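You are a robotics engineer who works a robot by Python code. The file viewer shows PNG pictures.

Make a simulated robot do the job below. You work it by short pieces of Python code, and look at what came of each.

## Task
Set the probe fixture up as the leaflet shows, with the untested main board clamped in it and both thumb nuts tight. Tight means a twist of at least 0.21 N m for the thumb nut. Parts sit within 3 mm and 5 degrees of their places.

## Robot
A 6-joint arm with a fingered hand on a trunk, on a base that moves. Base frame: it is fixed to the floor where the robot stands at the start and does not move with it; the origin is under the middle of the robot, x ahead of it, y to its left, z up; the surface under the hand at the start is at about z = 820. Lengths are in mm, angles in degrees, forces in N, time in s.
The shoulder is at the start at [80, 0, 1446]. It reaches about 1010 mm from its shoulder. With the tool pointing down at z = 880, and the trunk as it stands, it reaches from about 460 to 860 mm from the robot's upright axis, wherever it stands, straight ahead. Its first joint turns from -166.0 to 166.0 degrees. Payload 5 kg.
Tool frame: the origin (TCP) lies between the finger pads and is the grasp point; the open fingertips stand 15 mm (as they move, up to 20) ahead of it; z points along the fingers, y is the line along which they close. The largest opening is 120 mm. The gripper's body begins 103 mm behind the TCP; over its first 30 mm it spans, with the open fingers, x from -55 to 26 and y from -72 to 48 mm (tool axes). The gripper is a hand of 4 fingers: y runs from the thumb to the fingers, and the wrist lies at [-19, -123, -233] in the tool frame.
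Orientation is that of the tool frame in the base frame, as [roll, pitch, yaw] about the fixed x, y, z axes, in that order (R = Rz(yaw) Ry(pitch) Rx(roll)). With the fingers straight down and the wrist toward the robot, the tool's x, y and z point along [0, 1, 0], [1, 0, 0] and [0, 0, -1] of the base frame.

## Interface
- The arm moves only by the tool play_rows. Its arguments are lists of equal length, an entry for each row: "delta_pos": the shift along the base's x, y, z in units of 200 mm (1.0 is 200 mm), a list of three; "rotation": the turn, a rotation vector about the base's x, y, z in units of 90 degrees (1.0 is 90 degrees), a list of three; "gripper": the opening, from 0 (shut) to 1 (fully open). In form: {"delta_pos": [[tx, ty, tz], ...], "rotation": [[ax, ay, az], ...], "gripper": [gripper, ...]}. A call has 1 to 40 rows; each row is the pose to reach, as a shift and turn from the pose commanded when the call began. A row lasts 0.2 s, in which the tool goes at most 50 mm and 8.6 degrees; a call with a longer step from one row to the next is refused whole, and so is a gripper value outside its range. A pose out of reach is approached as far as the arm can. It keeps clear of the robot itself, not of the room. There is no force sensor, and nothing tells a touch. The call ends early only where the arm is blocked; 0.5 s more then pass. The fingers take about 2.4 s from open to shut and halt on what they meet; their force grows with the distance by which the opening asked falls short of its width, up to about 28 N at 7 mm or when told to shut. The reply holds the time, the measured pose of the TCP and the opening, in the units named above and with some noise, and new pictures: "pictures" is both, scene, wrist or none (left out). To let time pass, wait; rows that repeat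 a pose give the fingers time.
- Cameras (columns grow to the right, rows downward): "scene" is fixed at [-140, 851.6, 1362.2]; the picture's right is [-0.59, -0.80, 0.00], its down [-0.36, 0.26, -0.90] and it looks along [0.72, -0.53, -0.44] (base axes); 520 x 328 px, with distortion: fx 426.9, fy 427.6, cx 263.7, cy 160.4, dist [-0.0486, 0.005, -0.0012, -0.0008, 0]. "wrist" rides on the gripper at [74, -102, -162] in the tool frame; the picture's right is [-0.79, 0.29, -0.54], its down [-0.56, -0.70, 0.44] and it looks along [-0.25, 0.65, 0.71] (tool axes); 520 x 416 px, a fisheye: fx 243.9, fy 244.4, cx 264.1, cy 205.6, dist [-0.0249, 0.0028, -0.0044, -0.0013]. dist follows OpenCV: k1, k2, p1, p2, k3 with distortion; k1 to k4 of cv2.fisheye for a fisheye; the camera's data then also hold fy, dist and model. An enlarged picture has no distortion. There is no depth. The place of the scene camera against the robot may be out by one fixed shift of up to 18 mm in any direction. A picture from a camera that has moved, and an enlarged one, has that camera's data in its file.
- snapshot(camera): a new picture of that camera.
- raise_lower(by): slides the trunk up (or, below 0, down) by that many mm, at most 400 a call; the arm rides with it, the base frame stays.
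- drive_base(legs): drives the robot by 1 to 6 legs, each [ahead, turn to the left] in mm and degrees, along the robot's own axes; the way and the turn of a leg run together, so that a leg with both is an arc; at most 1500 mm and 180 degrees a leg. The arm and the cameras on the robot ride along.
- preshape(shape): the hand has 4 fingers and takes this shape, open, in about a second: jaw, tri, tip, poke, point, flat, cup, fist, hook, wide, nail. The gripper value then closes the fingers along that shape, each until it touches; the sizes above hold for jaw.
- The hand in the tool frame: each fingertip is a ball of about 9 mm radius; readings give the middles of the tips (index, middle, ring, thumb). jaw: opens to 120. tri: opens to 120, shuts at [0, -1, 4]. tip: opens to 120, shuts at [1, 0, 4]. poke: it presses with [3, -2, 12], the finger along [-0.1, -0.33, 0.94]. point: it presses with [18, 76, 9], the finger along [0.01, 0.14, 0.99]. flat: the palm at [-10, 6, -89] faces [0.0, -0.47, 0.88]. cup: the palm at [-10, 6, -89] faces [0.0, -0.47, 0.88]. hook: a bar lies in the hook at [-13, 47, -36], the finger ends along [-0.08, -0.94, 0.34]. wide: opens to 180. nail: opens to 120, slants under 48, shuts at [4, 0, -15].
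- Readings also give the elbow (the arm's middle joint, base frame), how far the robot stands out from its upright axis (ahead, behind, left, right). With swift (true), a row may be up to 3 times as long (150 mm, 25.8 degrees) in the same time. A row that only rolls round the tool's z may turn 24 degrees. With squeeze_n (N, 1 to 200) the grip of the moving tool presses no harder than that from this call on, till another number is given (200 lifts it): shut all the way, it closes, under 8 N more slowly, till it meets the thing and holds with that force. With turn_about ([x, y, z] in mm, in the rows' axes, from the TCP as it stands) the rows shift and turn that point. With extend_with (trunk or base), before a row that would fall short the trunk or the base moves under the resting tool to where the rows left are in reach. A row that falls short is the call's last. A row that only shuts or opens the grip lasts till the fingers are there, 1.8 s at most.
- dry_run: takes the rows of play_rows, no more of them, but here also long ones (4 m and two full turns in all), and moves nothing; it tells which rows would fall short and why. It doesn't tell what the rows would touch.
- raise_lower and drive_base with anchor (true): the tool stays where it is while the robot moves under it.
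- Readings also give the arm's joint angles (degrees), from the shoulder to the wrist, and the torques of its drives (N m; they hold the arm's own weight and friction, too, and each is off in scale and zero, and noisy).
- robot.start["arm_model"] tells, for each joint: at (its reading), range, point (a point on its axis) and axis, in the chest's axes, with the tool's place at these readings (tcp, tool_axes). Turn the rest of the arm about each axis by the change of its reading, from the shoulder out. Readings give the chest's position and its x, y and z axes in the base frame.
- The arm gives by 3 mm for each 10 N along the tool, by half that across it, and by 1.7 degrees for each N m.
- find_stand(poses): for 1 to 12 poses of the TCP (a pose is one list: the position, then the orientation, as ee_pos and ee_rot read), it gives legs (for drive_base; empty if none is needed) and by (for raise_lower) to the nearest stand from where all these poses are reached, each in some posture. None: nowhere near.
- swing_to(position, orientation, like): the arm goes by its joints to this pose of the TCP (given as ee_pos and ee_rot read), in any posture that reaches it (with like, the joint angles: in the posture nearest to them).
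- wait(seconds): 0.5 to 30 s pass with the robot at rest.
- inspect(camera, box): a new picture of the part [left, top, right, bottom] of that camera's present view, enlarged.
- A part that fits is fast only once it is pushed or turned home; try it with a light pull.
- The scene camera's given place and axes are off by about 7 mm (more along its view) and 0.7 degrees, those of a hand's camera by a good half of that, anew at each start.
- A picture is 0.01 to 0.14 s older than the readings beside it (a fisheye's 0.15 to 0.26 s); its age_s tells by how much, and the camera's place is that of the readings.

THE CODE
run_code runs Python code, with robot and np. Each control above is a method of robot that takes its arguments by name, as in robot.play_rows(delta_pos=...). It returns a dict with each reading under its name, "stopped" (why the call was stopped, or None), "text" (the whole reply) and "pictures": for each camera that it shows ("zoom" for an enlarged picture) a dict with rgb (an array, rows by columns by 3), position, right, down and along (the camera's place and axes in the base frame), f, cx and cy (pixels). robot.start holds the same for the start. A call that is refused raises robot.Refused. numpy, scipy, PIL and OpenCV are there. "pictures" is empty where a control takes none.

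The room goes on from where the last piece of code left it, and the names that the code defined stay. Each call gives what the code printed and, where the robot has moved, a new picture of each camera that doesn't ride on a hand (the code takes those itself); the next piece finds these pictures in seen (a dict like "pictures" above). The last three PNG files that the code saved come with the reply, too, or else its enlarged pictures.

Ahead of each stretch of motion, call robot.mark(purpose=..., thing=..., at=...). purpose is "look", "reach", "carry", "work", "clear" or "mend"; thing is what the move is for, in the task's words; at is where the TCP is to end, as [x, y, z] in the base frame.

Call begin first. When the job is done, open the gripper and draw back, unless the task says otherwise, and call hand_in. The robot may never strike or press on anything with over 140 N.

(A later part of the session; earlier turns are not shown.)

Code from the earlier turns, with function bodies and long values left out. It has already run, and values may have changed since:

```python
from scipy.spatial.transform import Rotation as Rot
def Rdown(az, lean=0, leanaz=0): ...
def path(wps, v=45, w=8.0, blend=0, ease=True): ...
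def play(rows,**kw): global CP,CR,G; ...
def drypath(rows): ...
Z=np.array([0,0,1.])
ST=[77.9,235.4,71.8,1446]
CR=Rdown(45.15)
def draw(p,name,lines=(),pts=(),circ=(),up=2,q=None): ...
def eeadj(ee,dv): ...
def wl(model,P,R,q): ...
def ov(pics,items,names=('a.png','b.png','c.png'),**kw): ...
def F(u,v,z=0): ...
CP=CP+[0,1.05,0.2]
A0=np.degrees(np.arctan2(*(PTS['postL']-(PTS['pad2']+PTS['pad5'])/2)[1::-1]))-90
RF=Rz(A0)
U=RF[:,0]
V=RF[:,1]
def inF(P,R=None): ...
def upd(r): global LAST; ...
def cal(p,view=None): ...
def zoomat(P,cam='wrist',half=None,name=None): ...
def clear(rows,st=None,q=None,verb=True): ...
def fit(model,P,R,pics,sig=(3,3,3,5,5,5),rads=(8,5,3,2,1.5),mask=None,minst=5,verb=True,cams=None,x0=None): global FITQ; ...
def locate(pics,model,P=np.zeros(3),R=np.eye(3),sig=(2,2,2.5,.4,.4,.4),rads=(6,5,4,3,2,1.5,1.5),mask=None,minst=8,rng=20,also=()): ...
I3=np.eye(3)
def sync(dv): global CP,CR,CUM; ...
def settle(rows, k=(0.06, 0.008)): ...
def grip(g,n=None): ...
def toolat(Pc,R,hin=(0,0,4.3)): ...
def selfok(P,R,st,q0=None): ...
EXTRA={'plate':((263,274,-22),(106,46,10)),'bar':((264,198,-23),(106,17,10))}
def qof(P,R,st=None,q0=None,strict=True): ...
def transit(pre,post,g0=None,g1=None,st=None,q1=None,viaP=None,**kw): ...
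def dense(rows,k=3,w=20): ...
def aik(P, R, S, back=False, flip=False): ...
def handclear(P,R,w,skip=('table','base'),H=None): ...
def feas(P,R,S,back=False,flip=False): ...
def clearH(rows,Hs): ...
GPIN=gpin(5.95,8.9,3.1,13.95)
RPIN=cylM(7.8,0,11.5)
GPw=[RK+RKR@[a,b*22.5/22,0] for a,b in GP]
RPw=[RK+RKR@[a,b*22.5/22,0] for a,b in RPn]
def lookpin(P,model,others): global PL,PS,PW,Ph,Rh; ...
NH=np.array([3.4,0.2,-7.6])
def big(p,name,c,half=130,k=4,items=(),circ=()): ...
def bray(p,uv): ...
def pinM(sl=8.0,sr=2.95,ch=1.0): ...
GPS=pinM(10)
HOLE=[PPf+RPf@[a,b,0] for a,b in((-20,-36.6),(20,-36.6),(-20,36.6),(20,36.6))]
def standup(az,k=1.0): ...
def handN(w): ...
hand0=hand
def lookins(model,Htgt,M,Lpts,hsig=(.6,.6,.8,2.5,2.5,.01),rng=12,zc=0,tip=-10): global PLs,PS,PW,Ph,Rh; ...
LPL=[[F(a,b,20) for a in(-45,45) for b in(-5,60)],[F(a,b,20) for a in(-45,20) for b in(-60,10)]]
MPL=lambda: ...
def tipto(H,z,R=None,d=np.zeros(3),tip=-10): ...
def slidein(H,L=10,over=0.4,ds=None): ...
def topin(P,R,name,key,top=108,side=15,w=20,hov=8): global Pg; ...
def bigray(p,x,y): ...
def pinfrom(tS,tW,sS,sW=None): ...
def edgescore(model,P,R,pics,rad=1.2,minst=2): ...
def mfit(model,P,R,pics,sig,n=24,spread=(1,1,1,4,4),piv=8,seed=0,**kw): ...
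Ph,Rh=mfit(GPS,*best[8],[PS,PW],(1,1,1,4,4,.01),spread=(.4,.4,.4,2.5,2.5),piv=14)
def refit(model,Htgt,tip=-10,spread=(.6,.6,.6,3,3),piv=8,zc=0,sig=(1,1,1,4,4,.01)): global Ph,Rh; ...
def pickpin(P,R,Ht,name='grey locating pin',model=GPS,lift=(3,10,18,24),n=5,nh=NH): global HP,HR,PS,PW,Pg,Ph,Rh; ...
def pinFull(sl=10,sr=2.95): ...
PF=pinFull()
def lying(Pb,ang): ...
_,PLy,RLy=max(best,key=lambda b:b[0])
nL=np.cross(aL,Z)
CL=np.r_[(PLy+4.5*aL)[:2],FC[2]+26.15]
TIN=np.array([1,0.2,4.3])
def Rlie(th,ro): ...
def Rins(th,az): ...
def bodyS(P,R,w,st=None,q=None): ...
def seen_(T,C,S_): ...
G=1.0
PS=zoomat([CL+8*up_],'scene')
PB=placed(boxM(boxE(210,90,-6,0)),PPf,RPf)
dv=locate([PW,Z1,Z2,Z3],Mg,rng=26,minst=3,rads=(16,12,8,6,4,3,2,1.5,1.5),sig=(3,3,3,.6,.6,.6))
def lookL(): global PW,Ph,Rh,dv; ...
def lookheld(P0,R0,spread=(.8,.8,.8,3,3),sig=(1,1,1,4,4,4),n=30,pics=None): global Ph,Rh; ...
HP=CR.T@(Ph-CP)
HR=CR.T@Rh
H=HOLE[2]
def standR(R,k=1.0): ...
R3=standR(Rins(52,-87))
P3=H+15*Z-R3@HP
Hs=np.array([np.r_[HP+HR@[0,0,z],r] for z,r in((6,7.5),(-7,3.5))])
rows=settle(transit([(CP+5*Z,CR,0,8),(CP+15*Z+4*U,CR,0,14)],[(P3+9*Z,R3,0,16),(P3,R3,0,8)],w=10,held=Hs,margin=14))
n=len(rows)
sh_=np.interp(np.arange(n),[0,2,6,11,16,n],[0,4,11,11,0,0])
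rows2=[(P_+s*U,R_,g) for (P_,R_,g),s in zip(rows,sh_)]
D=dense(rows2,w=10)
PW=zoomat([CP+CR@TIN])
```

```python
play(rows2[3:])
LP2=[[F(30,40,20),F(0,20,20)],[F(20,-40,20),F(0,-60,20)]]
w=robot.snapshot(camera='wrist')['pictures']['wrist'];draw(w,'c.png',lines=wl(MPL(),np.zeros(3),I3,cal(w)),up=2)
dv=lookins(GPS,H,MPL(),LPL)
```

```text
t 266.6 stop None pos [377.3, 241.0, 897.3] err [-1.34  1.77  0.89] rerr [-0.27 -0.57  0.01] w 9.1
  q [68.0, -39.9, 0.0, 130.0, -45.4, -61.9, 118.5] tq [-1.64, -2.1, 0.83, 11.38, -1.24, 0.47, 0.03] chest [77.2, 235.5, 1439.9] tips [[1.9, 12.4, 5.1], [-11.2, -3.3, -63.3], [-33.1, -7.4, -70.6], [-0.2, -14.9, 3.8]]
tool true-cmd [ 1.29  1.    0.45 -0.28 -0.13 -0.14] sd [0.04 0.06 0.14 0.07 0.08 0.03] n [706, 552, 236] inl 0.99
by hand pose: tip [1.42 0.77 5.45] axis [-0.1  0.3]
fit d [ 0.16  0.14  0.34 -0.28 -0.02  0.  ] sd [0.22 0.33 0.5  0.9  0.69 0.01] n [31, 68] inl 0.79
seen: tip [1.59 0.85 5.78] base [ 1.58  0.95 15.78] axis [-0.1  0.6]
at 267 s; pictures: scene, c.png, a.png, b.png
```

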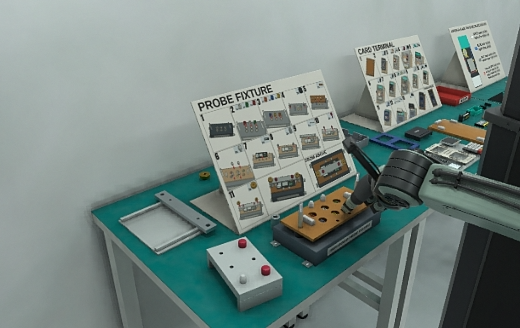

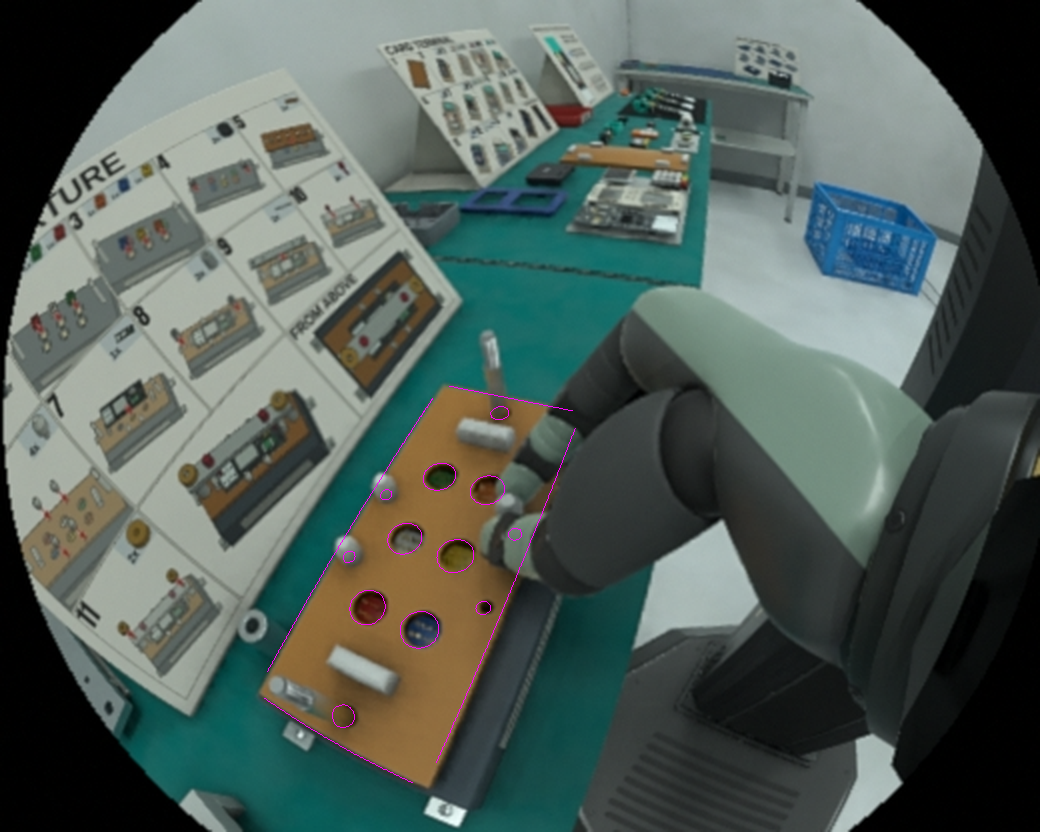

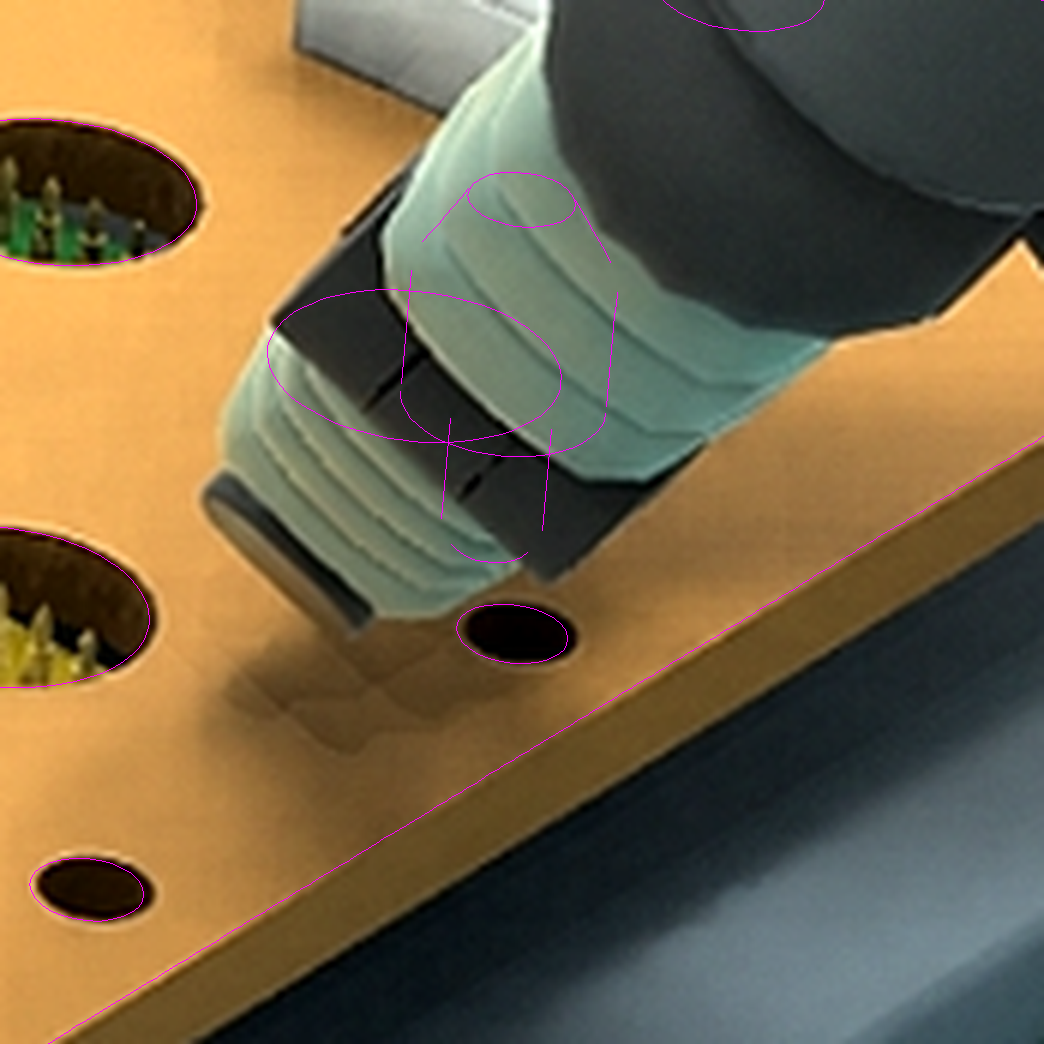

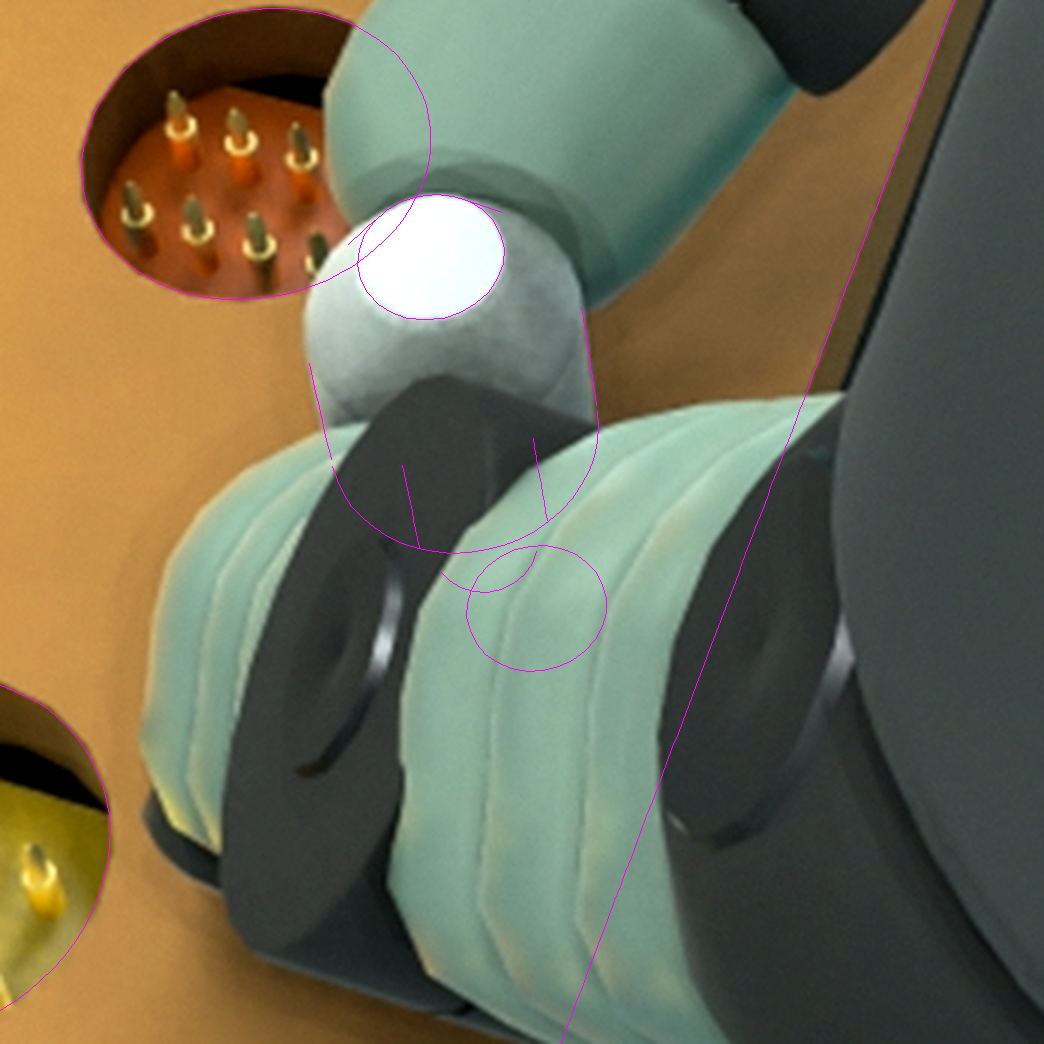

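```python
def lookW(Htgt,Lpts=LPL,yc=-0.3,ax=None):
    # wrist-only look: hand against the plate, and the pin in the hand with the pads' middle as depth cue
    global PW,PS,Ph,Rh,dv
    c=CP+CR@TIN;PW=zoomat([c-4*Z]);PLs=[zoomat(L) for L in Lpts];PS=zoomat([Htgt+6*Z],'scene')
    dv=locate(PLs+[PW],MPL(),rng=12,minst=4,rads=(8,6,4,3,2,1.5,1.5));Pe,Re=eeadj((CP,CR),dv)
    P,R=Pe+Re@HP,Re@HR;print('by hand pose: tip',(RF.T@(P+R@[0,0,-10]-Htgt)).round(2),'axis',(RF.T@R[:,2]*57.3)[:2].round(1))
    Ph,Rh=fit(GPS,P,R,[PW],sig=(.5,.5,.5,2,2,.01),minst=2,rads=(6,5,4,3,2,1.5))
    print('seen: tip',(RF.T@(Ph+Rh@[0,0,-10]-Htgt)).round(2),'axis',(RF.T@Rh[:,2]*57.3)[:2].round(1),'centre in tool',Re.T@(Ph+4.5*Rh[:,2]-Pe),'shank',(-Re.T@Rh[:,2]).round(3))
    it=[(GPS,P,R),(MPL(),np.zeros(3),I3)];big(PS,'a.png',Htgt+6*Z,87,6,it);big(PW,'b.png',c-4*Z,174,3,it)
sync(dv)
s_=np.array([-0.622,0.018,0.783]);s_/=np.linalg.norm(s_);HR=Rot.from_rotvec(np.cross(HR[:,2],-s_)).as_matrix()@HR;HP=np.array([0.85,-0.33,3.6])+4.5*s_
Ru=standR(CR);play(settle([tipto(H,2.2,Ru),tipto(H,1.0,Ru)]));lookW(H)
```

```text
t 267.8 stop None pos [376.9, 239.1, 892.8] err [-1.54 -0.31  0.14] rerr [ 0.2  -0.42  0.13] w 9.1
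  q [69.8, -40.0, 0.0, 129.9, -43.6, -60.7, 117.0] tq [-2.37, -1.98, 0.71, 10.99, -1.33, 0.54, 0.12] chest [77.0, 235.6, 1439.9] tips [[1.9, 12.4, 5.1], [-11.2, -3.3, -63.3], [-33.1, -7.4, -70.6], [-0.2, -14.9, 3.8]]
tool true-cmd [-0.13  0.17  0.08  0.12 -0.03  0.03] sd [0.05 0.06 0.14 0.07 0.08 0.04] n [704, 527, 209] inl 0.99
by hand pose: tip [-0.09  0.22  1.08] axis [-0.  -0.1]
fit d [0.1  0.08 0.04 0.03 0.14 0.  ] sd [0.18 0.27 0.42 0.92 0.64 0.01] n [66] inl 0.86
seen: tip [-0.01  0.3   1.13] axis [ 0.1 -0.2] centre in tool [ 0.97 -0.39  3.64] shank [-0.62  0.02  0.78]
at 268 s; pictures: scene, a.png, b.png
```

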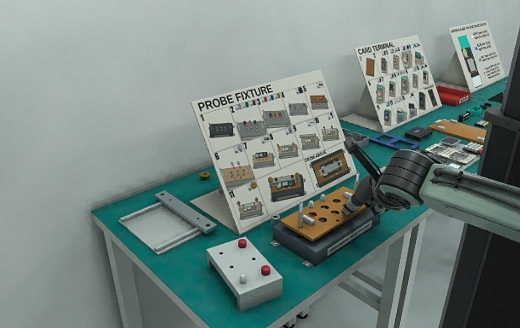

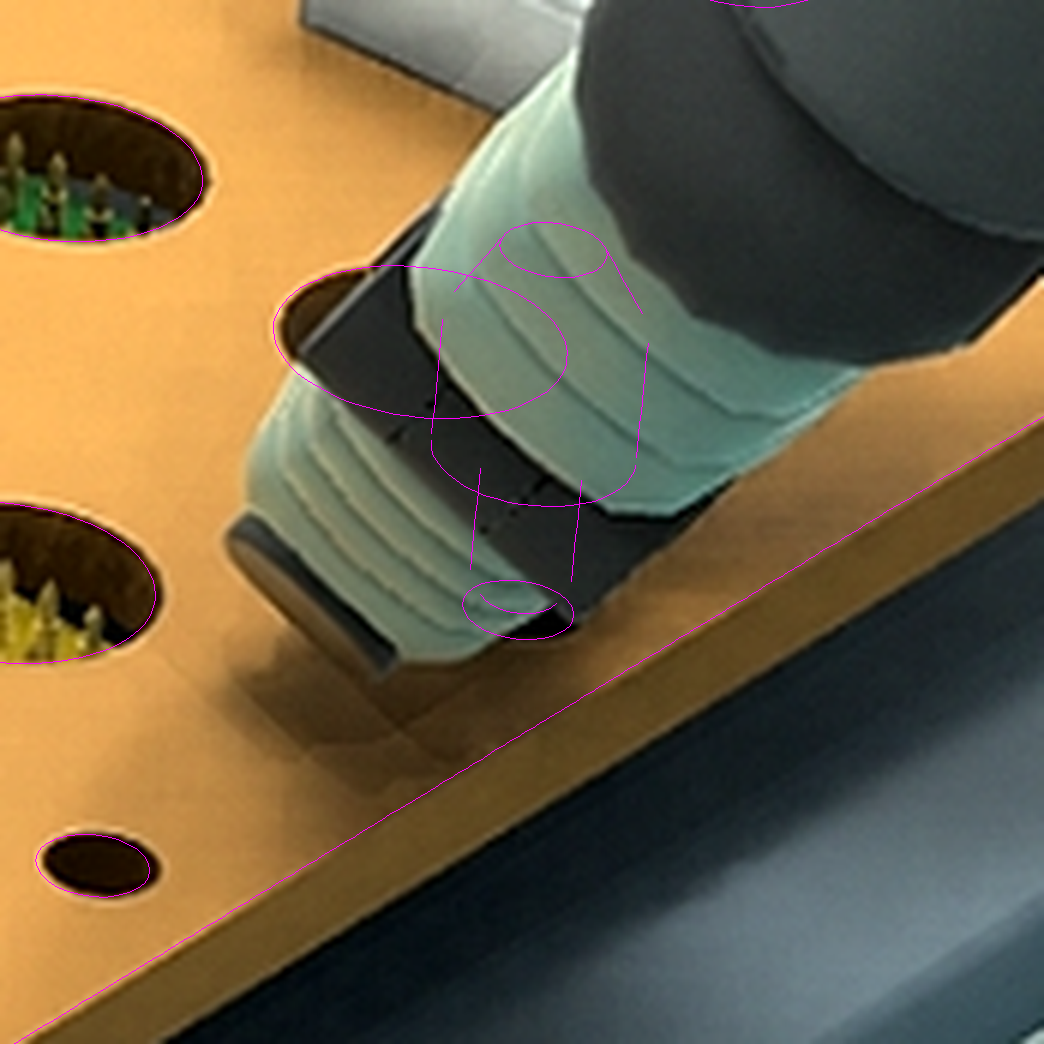

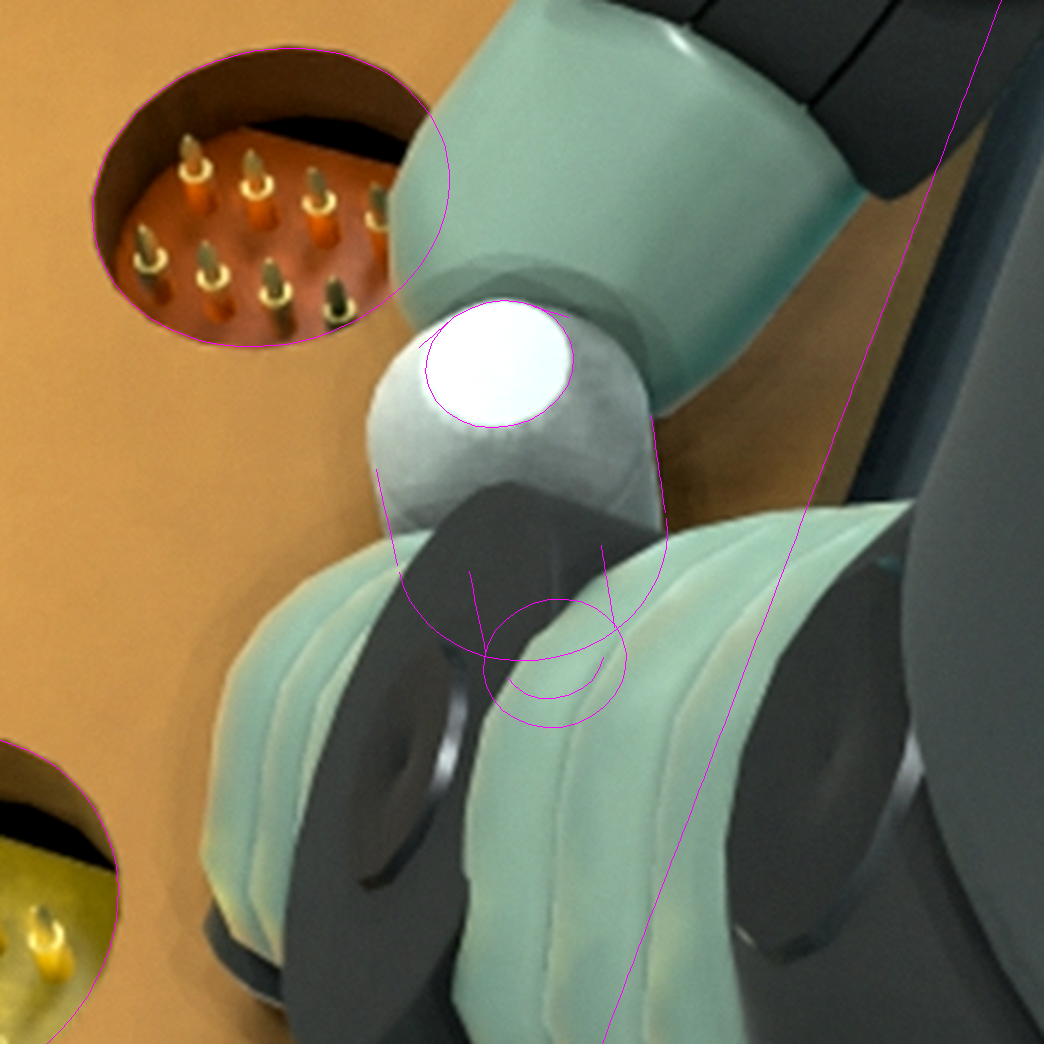

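```python
sync(dv);play(settle([tipto(H,-0.3,d=0.1*V),tipto(H,-2.0,d=0.1*V)]));lookW(H)
```

```text
t 268.7 stop None pos [376.7, 240.4, 889.7] err [-1.72  0.93  0.05] rerr [ 0.08 -0.39  0.1 ] w 9.1
  q [69.8, -39.9, 0.0, 129.4, -43.7, -60.4, 117.3] tq [-1.54, -2.81, 0.81, 11.22, -1.26, 0.55, 0.03] chest [77.1, 235.6, 1439.9] tips [[1.9, 12.4, 5.1], [-11.2, -3.3, -63.3], [-33.1, -7.4, -70.6], [-0.2, -14.9, 3.8]]
tool true-cmd [ 0.41  0.33  0.22  0.07 -0.12  0.01] sd [0.05 0.06 0.13 0.07 0.08 0.04] n [699, 521, 201] inl 1.00
by hand pose: tip [ 0.47  0.4  -1.78] axis [-0.2 -0.2]
fit d [ 0.02  0.05  0.03 -0.05  1.03  0.  ] sd [0.19 0.27 0.42 0.93 0.62 0.01] n [67] inl 0.82
seen: tip [ 0.32  0.46 -1.74] axis [ 0.9 -0.2] centre in tool [ 0.95 -0.36  3.64] shank [-0.64  0.02  0.77]
at 269 s; pictures: scene, a.png, b.png
```

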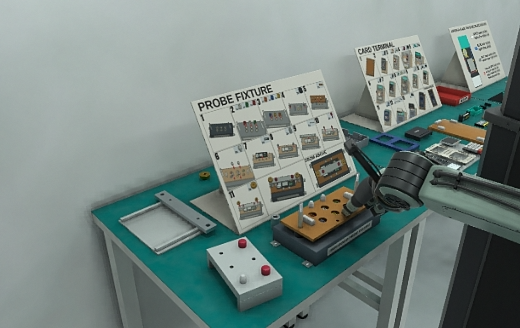

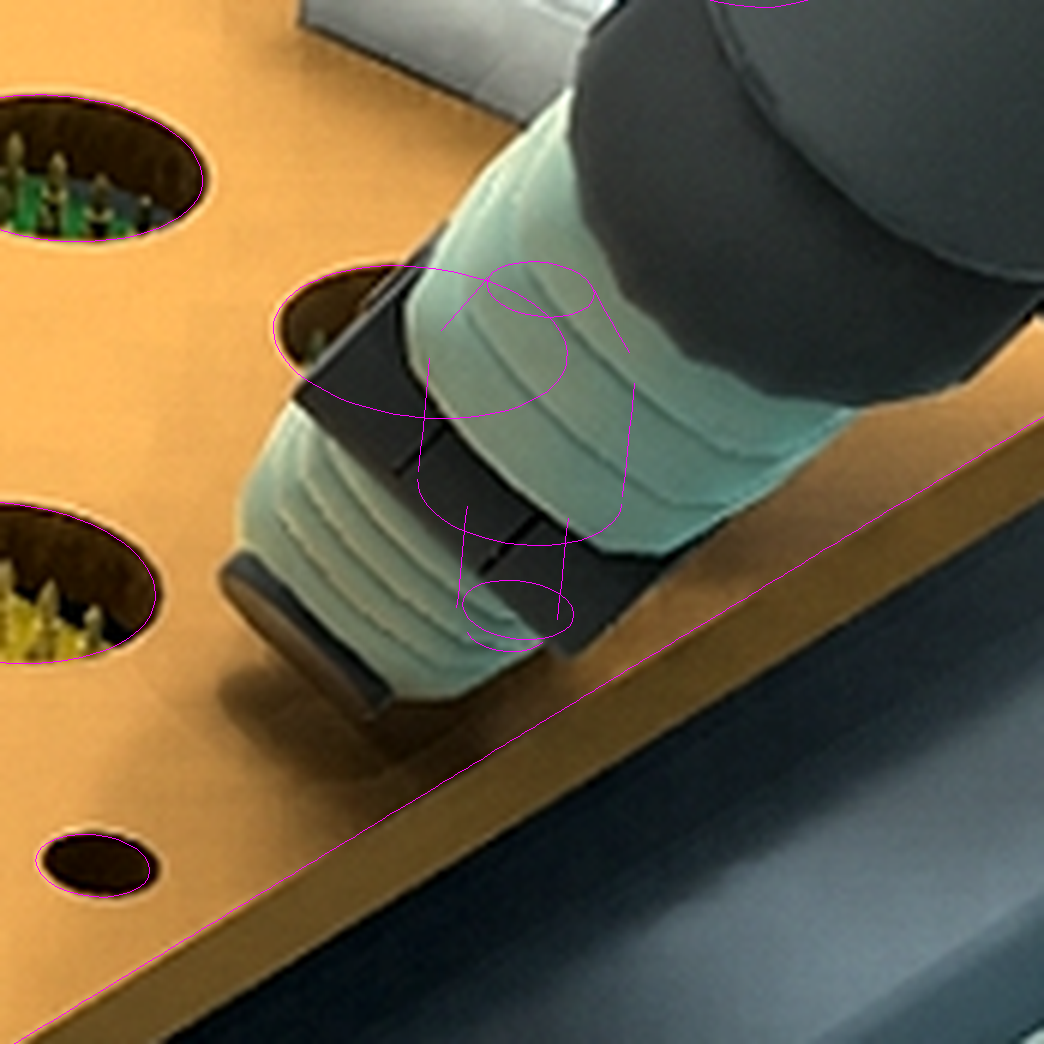

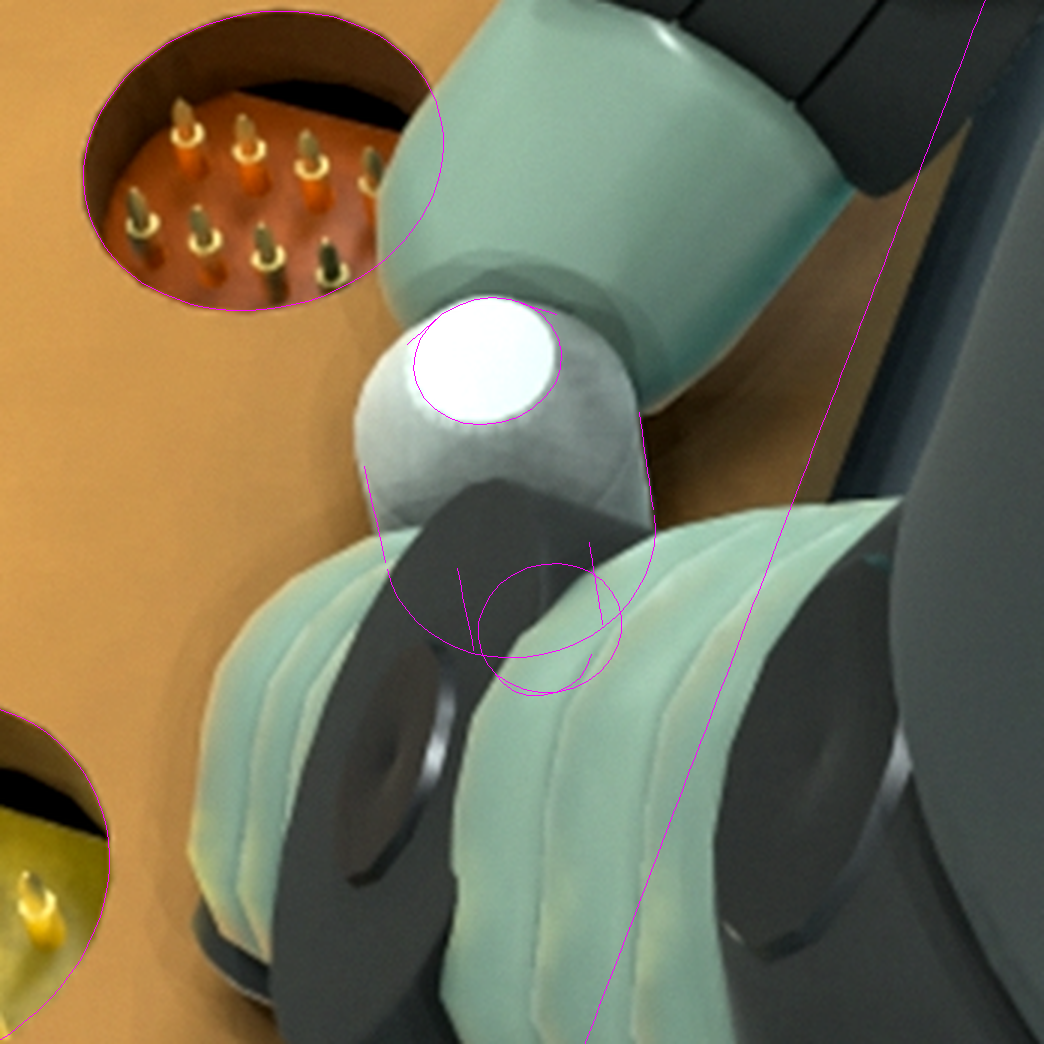

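```python
sync(dv);play(settle([tipto(H,-3.3,d=0.2*(U+V)),tipto(H,-4.7,d=0.2*(U+V))]));lookW(H)
if Ph[2]-H[2]<6.5:
    robot.mark(purpose='clear',thing='grey locating pin',at=[float(x) for x in CP+30*Z]);grip(20/120)
    PW=zoomat([H+7*Z]);PW['dv']=dv;big(PW,'c.png',H+7*Z,174,3,[(GPIN,H,I3)])
```

```text
t 269.6 stop None pos [374.8, 238.3, 888.8] err [-3.77 -1.27  1.85] rerr [ 0.02 -0.27  0.09] w 9.1
  q [70.2, -40.0, 0.0, 129.2, -43.6, -59.9, 117.3] tq [-1.57, -3.15, 0.94, 10.4, -0.88, 0.48, -0.03] chest [76.9, 235.5, 1439.9] tips [[1.9, 12.4, 5.1], [-11.2, -3.3, -63.3], [-33.1, -7.4, -70.6], [1.4, -14.9, 3.5]]
tool true-cmd [-0.34 -0.47  2.24 -0.1   1.22 -0.01] sd [0.05 0.05 0.14 0.07 0.09 0.04] n [715, 529, 184] inl 0.99
by hand pose: tip [-0.55 -0.23 -2.52] axis [ 1.1 -0.2]
fit d [ 0.24 -0.02  0.12  0.69  0.41 -0.  ] sd [0.18 0.27 0.43 0.92 0.68 0.01] n [63] inl 0.79
seen: tip [-0.37 -0.15 -2.39] axis [ 1.4 -0.9] centre in tool [ 1.13 -0.22  3.66] shank [-0.63  0.01  0.78]
at 270 s; pictures: scene, a.png, b.png
```

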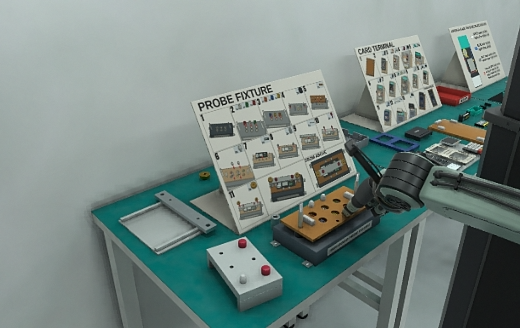

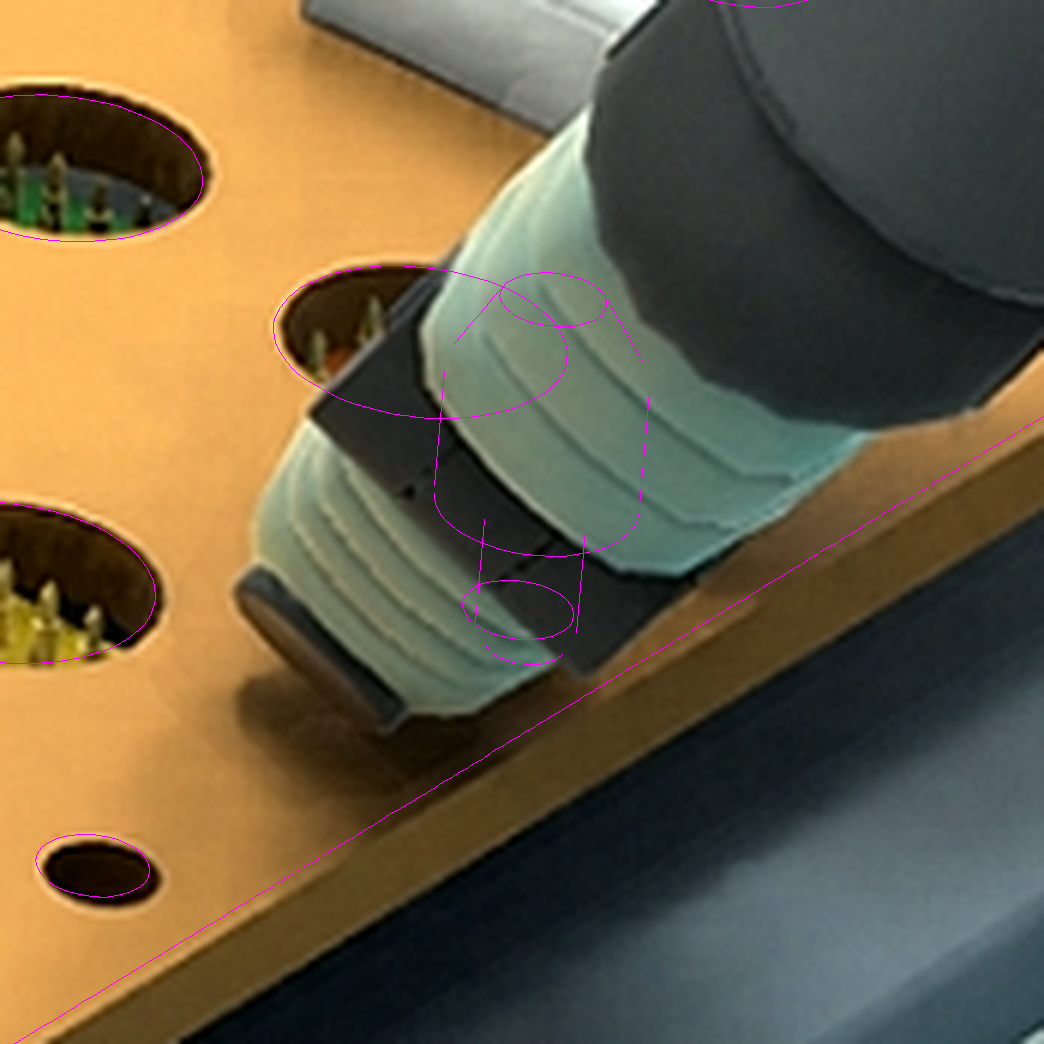

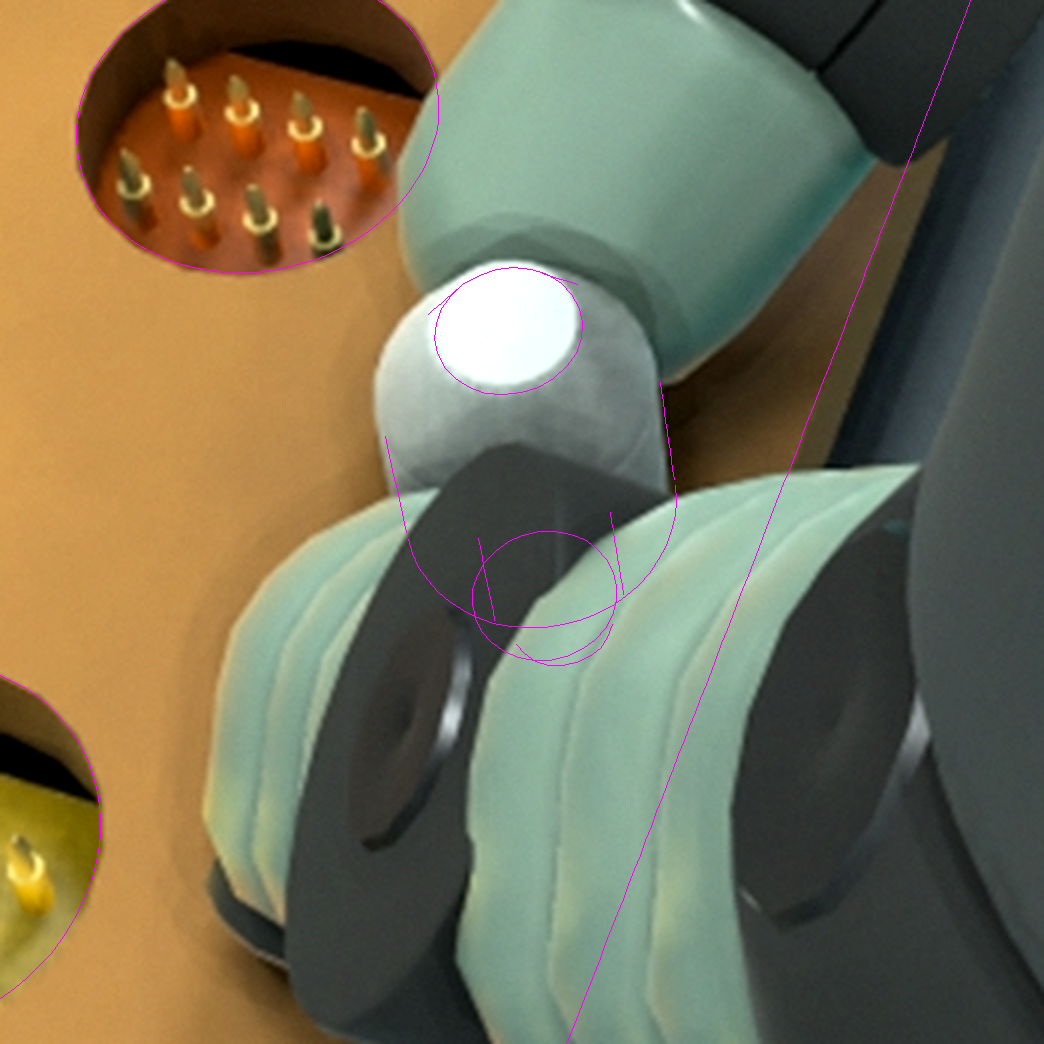

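```python
robot.mark(purpose='clear',thing='grey locating pin',at=[float(x) for x in CP+30*Z])
play([(CP+0.6*Z,CR,10/120),(CP+1.6*Z,CR,14/120),(CP+2.5*Z,CR,18/120),(CP+3*Z,CR,20/120),(CP+3.1*Z,CR,20/120)])
PW=zoomat([H+7*Z]);PLs=[zoomat(L) for L in LPL];dv=locate(PLs+[PW],MPL(),rng=12,minst=4,rads=(8,6,4,3,2,1.5,1.5));big(PW,'b.png',H+7*Z,174,3,[(GPIN,H,I3),(MPL(),np.zeros(3),I3)])
PS=zoomat([H+6*Z],'scene');ov([PS],[(GPIN,H,I3),(MPL(),np.zeros(3),I3)])
```

```text
t 271.5 stop None pos [374.5, 239.9, 890.4] err [-4.07  0.33  0.35] rerr [ 0.02 -0.27  0.09] w 22.8
  q [69.8, -40.0, 0.0, 129.5, -43.7, -60.4, 117.3] tq [-1.73, -2.81, 0.71, 11.27, -1.27, 0.61, 0.13] chest [77.1, 235.5, 1439.9] tips [[1.3, 18.4, 4.7], [-10.9, -3.4, -56.1], [-32.4, -7.5, -65.4], [1.2, -19.6, 2.3]]
tool true-cmd [-0.63 -0.12  0.21 -0.    0.01  0.08] sd [0.04 0.05 0.13 0.07 0.08 0.04] n [724, 553, 209] inl 1.00
at 272 s; pictures: scene, b.png, a.png
```

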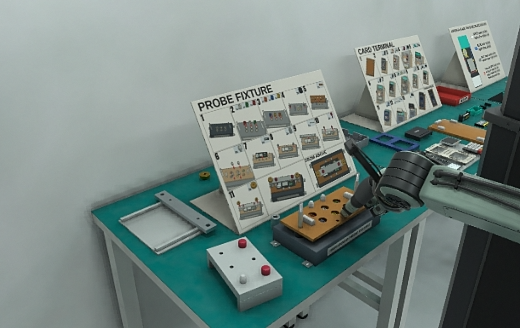

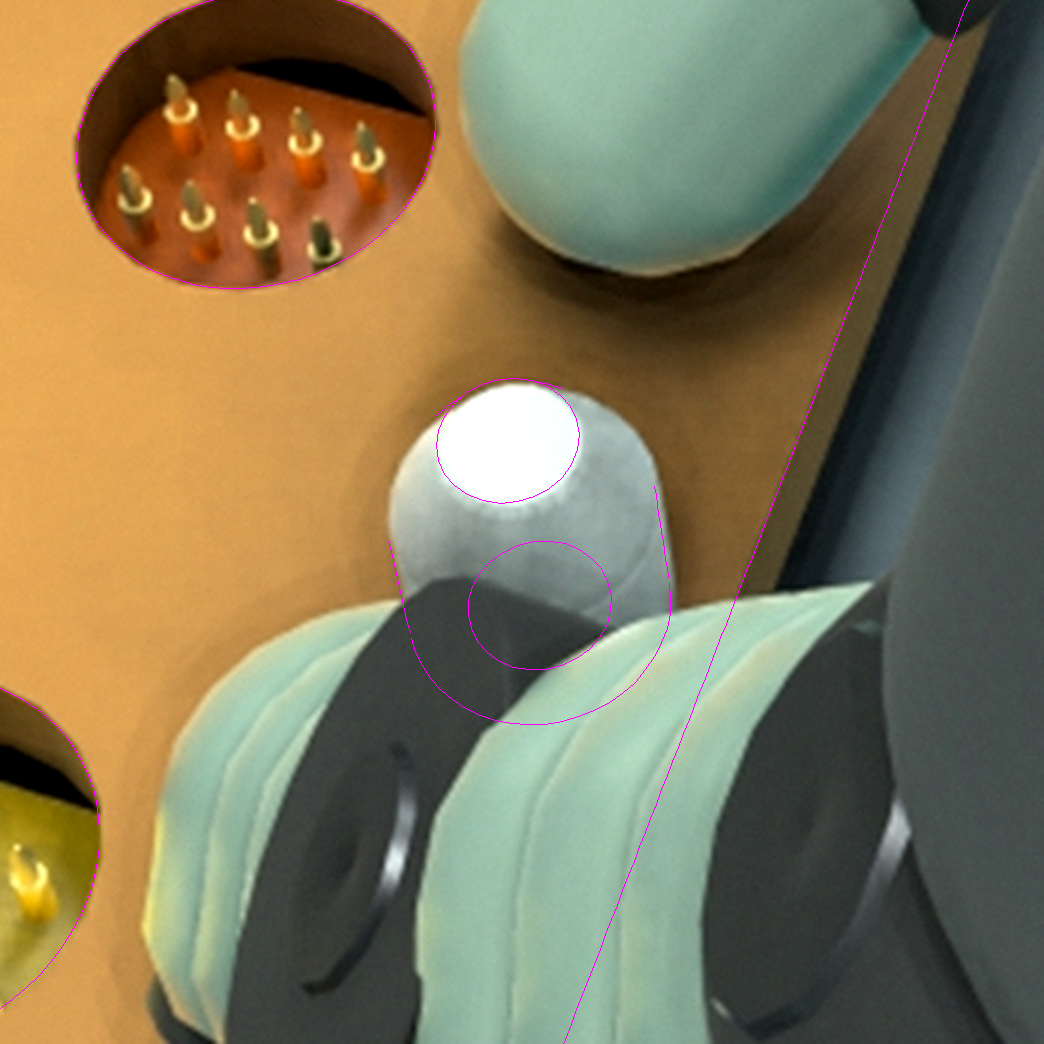

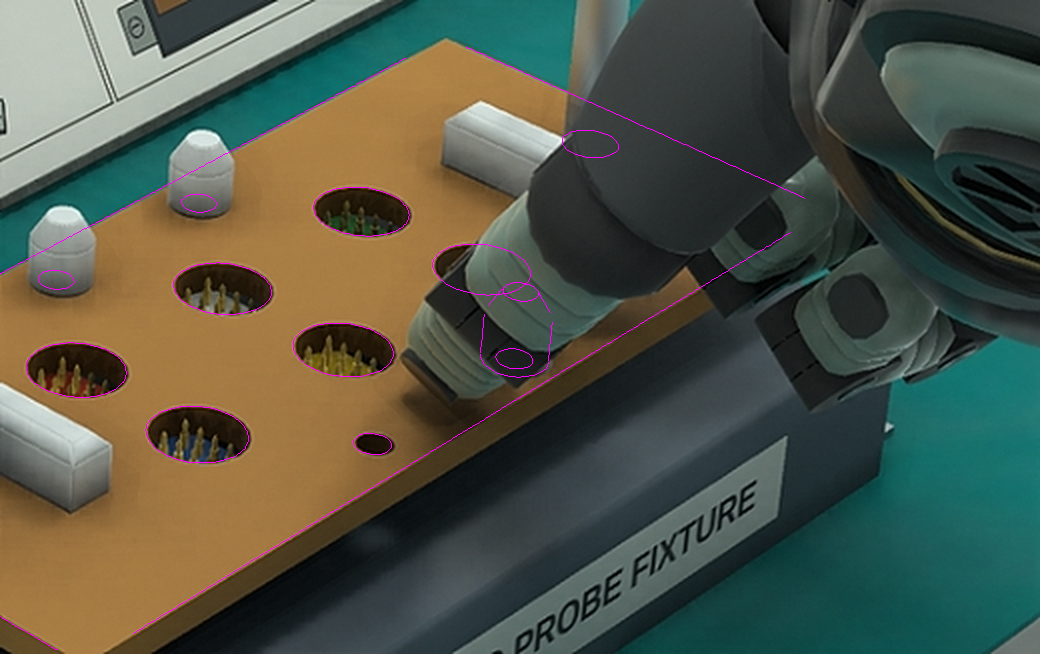

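```python
sync(dv);EXTRA['pinF2']=((-36.5,-20.7,27),(6,6,7));sv=EXTRA.pop('pin2');hand=handN
for ln in (0,4,8):
  for az in (35,45,55,65,75):
    R=Rdown(A0+az,ln,A0+az+90);Pg=toolat(GPw[2],R,NH);print(ln,az,feas(Pg,R,[ST]).round(),aik(Pg,R,[ST])[0][0].round(),{k:v for k,v in handclear(Pg,R,20).items() if v<25})
EXTRA['pin2']=sv;hand=hand0
```

```text
0 35 [-3.] [ 47. -23.   0. 125.   6. -66.  -9.] {'rack': -1.6, 'pin5': 10.0}
0 45 [-0.] [ 52. -21.   0. 124.  15. -69. -24.] {'rack': -1.6, 'pin5': 3.6}
0 55 [4.] [ 57. -19.   0. 123.  22. -74. -38.] {'rack': -1.6, 'pin5': -2.9}
0 65 [26.] [ 59. -16.   0. 121.  28. -80. -49.] {'rack': -1.6, 'pin5': -7.6}
0 75 [29.] [ 61. -14.   0. 118.  32. -86. -59.] {'rack': -1.6, 'pin5': -7.9}
4 35 [-2.] [ 51. -22.   0. 125.  12. -67. -12.] {'rack': -1.6, 'pin5': 9.0}
4 45 [2.] [ 56. -20.   0. 123.  20. -71. -27.] {'rack': -1.6, 'pin5': 2.3}
4 55 [26.] [ 59. -18.   0. 121.  26. -77. -39.] {'rack': -1.6, 'pin5': -4.1}
4 65 [28.] [ 61. -15.   0. 119.  31. -83. -49.] {'rack': -1.6, 'pin5': -7.9}
4 75 [25.] [ 63. -12.   0. 116.  34. -90. -58.] {'rack': -1.6, 'pin5': -7.9}
8 35 [0.] [ 55. -22.   0. 124.  17. -68. -15.] {'rack': -1.7, 'pin5': 7.8}
8 45 [25.] [ 59. -19.   0. 122.  25. -74. -28.] {'rack': -1.7, 'pin5': 1.1}
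8 55 [27.] [ 62. -16.   0. 120.  30. -80. -39.] {'rack': -1.7, 'pin5': -5.2}
8 65 [28.] [ 63. -13.   0. 117.  34. -87. -48.] {'rack': -1.7, 'pin5': -8.1}
8 75 [22.] [ 64. -10.   0. 114.  36. -93. -56.] {'rack': -1.7, 'pin5': -8.1}
at 272 s; pictures: none, as the robot has not moved
```

```python
sv=EXTRA.pop('pin2');hand=handN
for zt in (1441,1500,1555):
  st=ST[:3]+[zt]
  for ln,az in ((0,25),(0,30),(0,35),(0,40),(4,35),(6,38),(8,40)):
    R=Rdown(A0+az,ln,A0+az+90);Pg=toolat(GPw[2],R,NH);print(zt,ln,az,feas(Pg,R,[st]).round(),aik(Pg,R,[st])[0][0].round(),{k:v for k,v in handclear(Pg,R,20).items() if v<25 and k!='rack'},selfok(Pg,R,st)[:60] if zt==1441 else '')
  for az in (10,15,20,25):
    R=Rdown(A0+az);Pg=toolat(HOLE[3],R,NH);print('   hole3',az,feas(Pg,R,[st]).round(),aik(Pg,R,[st])[0][0].round(),{k:v for k,v in handclear(Pg,R,20).items() if v<25 and k!='plateF'})
EXTRA['pin2']=sv;hand=hand0
```

```text
1441 0 25 [-50.] [ 42. -23.   0. 126.  -5. -66.   8.] {'pin5': 15.8} row 35: the arm would meet the robot's body; short by 20.0 m
1441 0 30 [-5.] [ 45. -23.   0. 126.   0. -65.  -1.] {'pin5': 12.9} row 35: the arm would meet the robot's body; short by 14.0 m
1441 0 35 [-3.] [ 47. -23.   0. 125.   6. -66.  -9.] {'pin5': 10.0} row 35: the arm would meet the robot's body; short by 4.0 mm
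1441 0 40 [-2.] [ 50. -22.   0. 125.  10. -67. -17.] {'pin5': 6.9} row 36: the arm would meet the robot's body; short by 16.0 m
1441 4 35 [-2.] [ 51. -22.   0. 125.  12. -67. -12.] {'pin5': 9.0} row 36: the arm would meet the robot's body; short by 14.0 m
1441 6 38 [1.] [ 55. -21.   0. 124.  17. -69. -18.] {'pin5': 6.4} ok [ 55. -21.   0. 124.  17. -69. -18.]
1441 8 40 [15.] [ 57. -21.   0. 123.  21. -71. -22.] {'pin5': 4.4} ok [ 57. -21.   0. 123.  21. -71. -22.]
   hole3 10 [13.] [107. -26.   0. 130.  25. -76. -43.] {'pinF0': 22.5, 'pinF1': 15.3, 'pinF2': 12.9}
   hole3 15 [11.] [109. -25.   0. 129.  28. -80. -49.] {'stopL': 22.7, 'pinF0': 21.9, 'pinF1': 16.8, 'pinF2': 13.7}
   hole3 20 [10.] [110. -23.   0. 128.  30. -83. -54.] {'stopL': 19.4, 'pinF0': 22.3, 'pinF1': 19.0, 'pinF2': 14.9}
   hole3 25 [9.] [111. -22.   0. 127.  32. -87. -59.] {'stopL': 16.2, 'pinF0': 23.5, 'pinF1': 20.4, 'pinF2': 16.2}
1500 0 25 [-50.] [ 42. -23.   0. 116.  -5. -56.   9.] {'pin5': 15.8} 
1500 0 30 [-5.] [ 45. -23.   0. 116.   0. -56.  -1.] {'pin5': 12.9} 
1500 0 35 [-4.] [ 47. -23.   0. 115.   6. -56. -10.] {'pin5': 10.0} 
1500 0 40 [-2.] [ 50. -22.   0. 115.  11. -57. -19.] {'pin5': 6.9} 
1500 4 35 [-2.] [ 51. -22.   0. 115.  13. -57. -15.] {'pin5': 9.0} 
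1500 6 38 [0.] [ 55. -22.   0. 114.  18. -59. -21.] {'pin5': 6.4} 
1500 8 40 [15.] [ 57. -21.   0. 113.  23. -62. -26.] {'pin5': 4.4} 
   hole3 10 [13.] [107. -27.   0. 120.  27. -67. -48.] {'pinF0': 22.5, 'pinF1': 15.3, 'pinF2': 12.9}
   hole3 15 [11.] [109. -25.   0. 119.  29. -71. -54.] {'stopL': 22.7, 'pinF0': 21.9, 'pinF1': 16.8, 'pinF2': 13.7}
   hole3 20 [10.] [110. -24.   0. 118.  31. -74. -59.] {'stopL': 19.4, 'pinF0': 22.3, 'pinF1': 19.0, 'pinF2': 14.9}
   hole3 25 [9.] [111. -22.   0. 117.  33. -78. -64.] {'stopL': 16.2, 'pinF0': 23.5, 'pinF1': 20.4, 'pinF2': 16.2}
1555 0 25 [-5.] [ 42. -22.   0. 106.  -6. -47.  10.] {'pin5': 15.8} 
1555 0 30 [-4.] [ 45. -22.   0. 106.   1. -47.  -1.] {'pin5': 12.9} 
1555 0 35 [-2.] [ 47. -22.   0. 105.   7. -47. -11.] {'pin5': 10.0} 
1555 0 40 [-1.] [ 50. -21.   0. 105.  13. -49. -21.] {'pin5': 6.9} 
1555 4 35 [-1.] [ 51. -21.   0. 105.  14. -49. -17.] {'pin5': 9.0} 
1555 6 38 [2.] [ 55. -20.   0. 104.  21. -51. -25.] {'pin5': 6.4} 
1555 8 40 [16.] [ 57. -20.   0. 103.  25. -54. -30.] {'pin5': 4.4} 
   hole3 10 [13.] [107. -25.   0. 110.  29. -59. -53.] {'pinF0': 22.5, 'pinF1': 15.3, 'pinF2': 12.9}
   hole3 15 [11.] [109. -24.   0. 109.  31. -63. -59.] {'stopL': 22.7, 'pinF0': 21.9, 'pinF1': 16.8, 'pinF2': 13.7}
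   hole3 20 [10.] [110. -23.   0. 108.  33. -67. -65.] {'stopL': 19.4, 'pinF0': 22.3, 'pinF1': 19.0, 'pinF2': 14.9}
   hole3 25 [9.] [111. -21.   0. 108.  34. -71. -70.] {'stopL': 16.2, 'pinF0': 23.5, 'pinF1': 20.4, 'pinF2': 16.2}
at 272 s; pictures: scene
```

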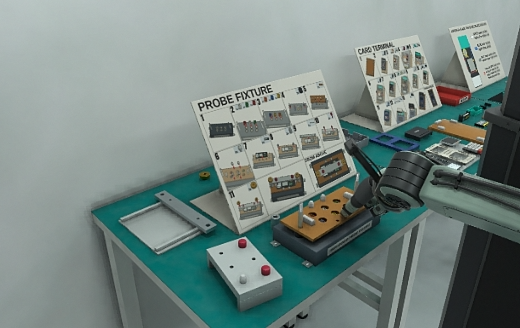

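```python
NH=np.array([4.0,0.2,-7.6]);NP=np.array([4.0,0.2,-15.6])
R=Rdown(A0+40,8,A0+130);Pg=toolat(GPw[2]+8.3*Z,R,NP);Pf=Pg+48*Z
rows=transit([(CP+8*Z,CR,G,10),(CP+24*Z-5*U,CR,G,20)],[(Pf+14*Z,R,G,30),(Pf,R,G,20)],w=20,margin=25)
t=drypath(rows);print(len(rows),t);b=clear(dense(rows,w=20))[0];print(handclear(Pf,R,120))
if 'every' in t and b['postL'][0]>15:
    robot.mark(purpose='reach',thing='grey locating pin',at=[float(x) for x in Pg]);play(rows)
    r=robot.preshape(shape='nail');upd(r);G=1.0;hand=handN;EXTRA.pop('pin2',None)
    rows=settle(path([(Pg+30*Z,R,28/120,10),(Pg+8*Z,R,20/120,10)]));t=drypath(rows+[(Pg,R,0)]);print(len(rows),t);b=clear(dense(rows,w=20))[0]
    if 'every' in t and b['pin5'][0]>3:
        play(rows);dv=lookpin(GPw[2],GPIN,[(RPIN,RPw[0]),(RPIN,RPw[1])])
```

```text
plan cost 391.0 lim 0.0 len 299.0 {'postL': 24.9, 'pin5': 27.0, 'pinF2': 18.5, 'pin2': 27.5}
20 every row is in reach
clear {'postL': (24.7, 27, 2), 'base': (24.2, 0, 0), 'rack': (26.3, 59, 15), 'plateF': (4.2, 0, 0), 'stopR': (22.1, 0, 1), 'pin5': (23.2, 59, 15), 'pinF2': (2.7, 0, 15), 'pin2': (14.8, 59, 15)} ikerr 0.0001 qend [ 57. -19.   0. 130.  20. -79. -19.] J6 min -80.0
{'leaf': 167.8, 'wall': 401.3, 'leafsup': 235.5, 'postL': 124.9, 'postR': 271.8, 'rack': 29.6, 'leaf2': 768.7, 'bar': 162.2, 'sleeve1': 176.4, 'stand': 157.6, 'plateF': 117.3, 'stopL': 154.5, 'stopR': 274.9, 'pin4': 71.2, 'pin5': 32.5, 'pinF0': 243.4, 'pinF1': 212.1, 'pinF2': 228.9, 'pin2': 54.2}
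t 276.0 stop None pos [354.1, 526.9, 902.6] err [-2.74 -1.19  0.72] rerr [0.14 0.   0.24] w 22.8
  q [57.6, -19.4, 0.0, 130.5, 20.7, -79.2, -19.1] tq [-2.43, 4.84, 0.76, 11.19, 0.74, 0.95, 0.18] chest [76.8, 235.4, 1439.9] tips [[1.3, 18.4, 4.7], [-10.9, -3.4, -56.1], [-32.4, -7.5, -65.4], [1.2, -19.6, 2.3]]
15 every row is in reach
clear {'rack': (6.6, 43, 0), 'pin5': (8.0, 44, 17)} ikerr 0.0001 qend [ 57. -20.   0. 124.  21. -72. -21.] J6 min -79.0
t 280.4 stop None pos [354.2, 528.5, 861.4] err [-2.64  0.41 -0.48] rerr [0.21 0.07 0.24] w 20.7
  q [57.3, -20.6, 0.0, 124.4, 21.2, -72.2, -21.5] tq [-1.74, 4.93, 0.69, 11.41, 0.83, 0.95, 0.12] chest [77.2, 235.6, 1439.9] tips [[4.3, 18.0, -14.5], [-10.4, -4.3, -57.4], [-32.8, -7.8, -66.3], [3.2, -20.7, -16.7]]
tool true-cmd [-3.04  0.25 -0.    0.04 -0.04  0.13] sd [0.17 0.08 0.28 0.22 0.16 0.08] n [229, 105] inl 0.94
fit d [ 0.03 -0.04  0.03  0.    0.   -0.  ] sd [0.1  0.06 0.13 0.01 0.01 0.01] n [58, 80] inl 0.96
uvz [-32.42 269.57   6.82] [ 0.03 -0.04  0.03]
at 280 s; pictures: scene, a.png, b.png, c.png
```

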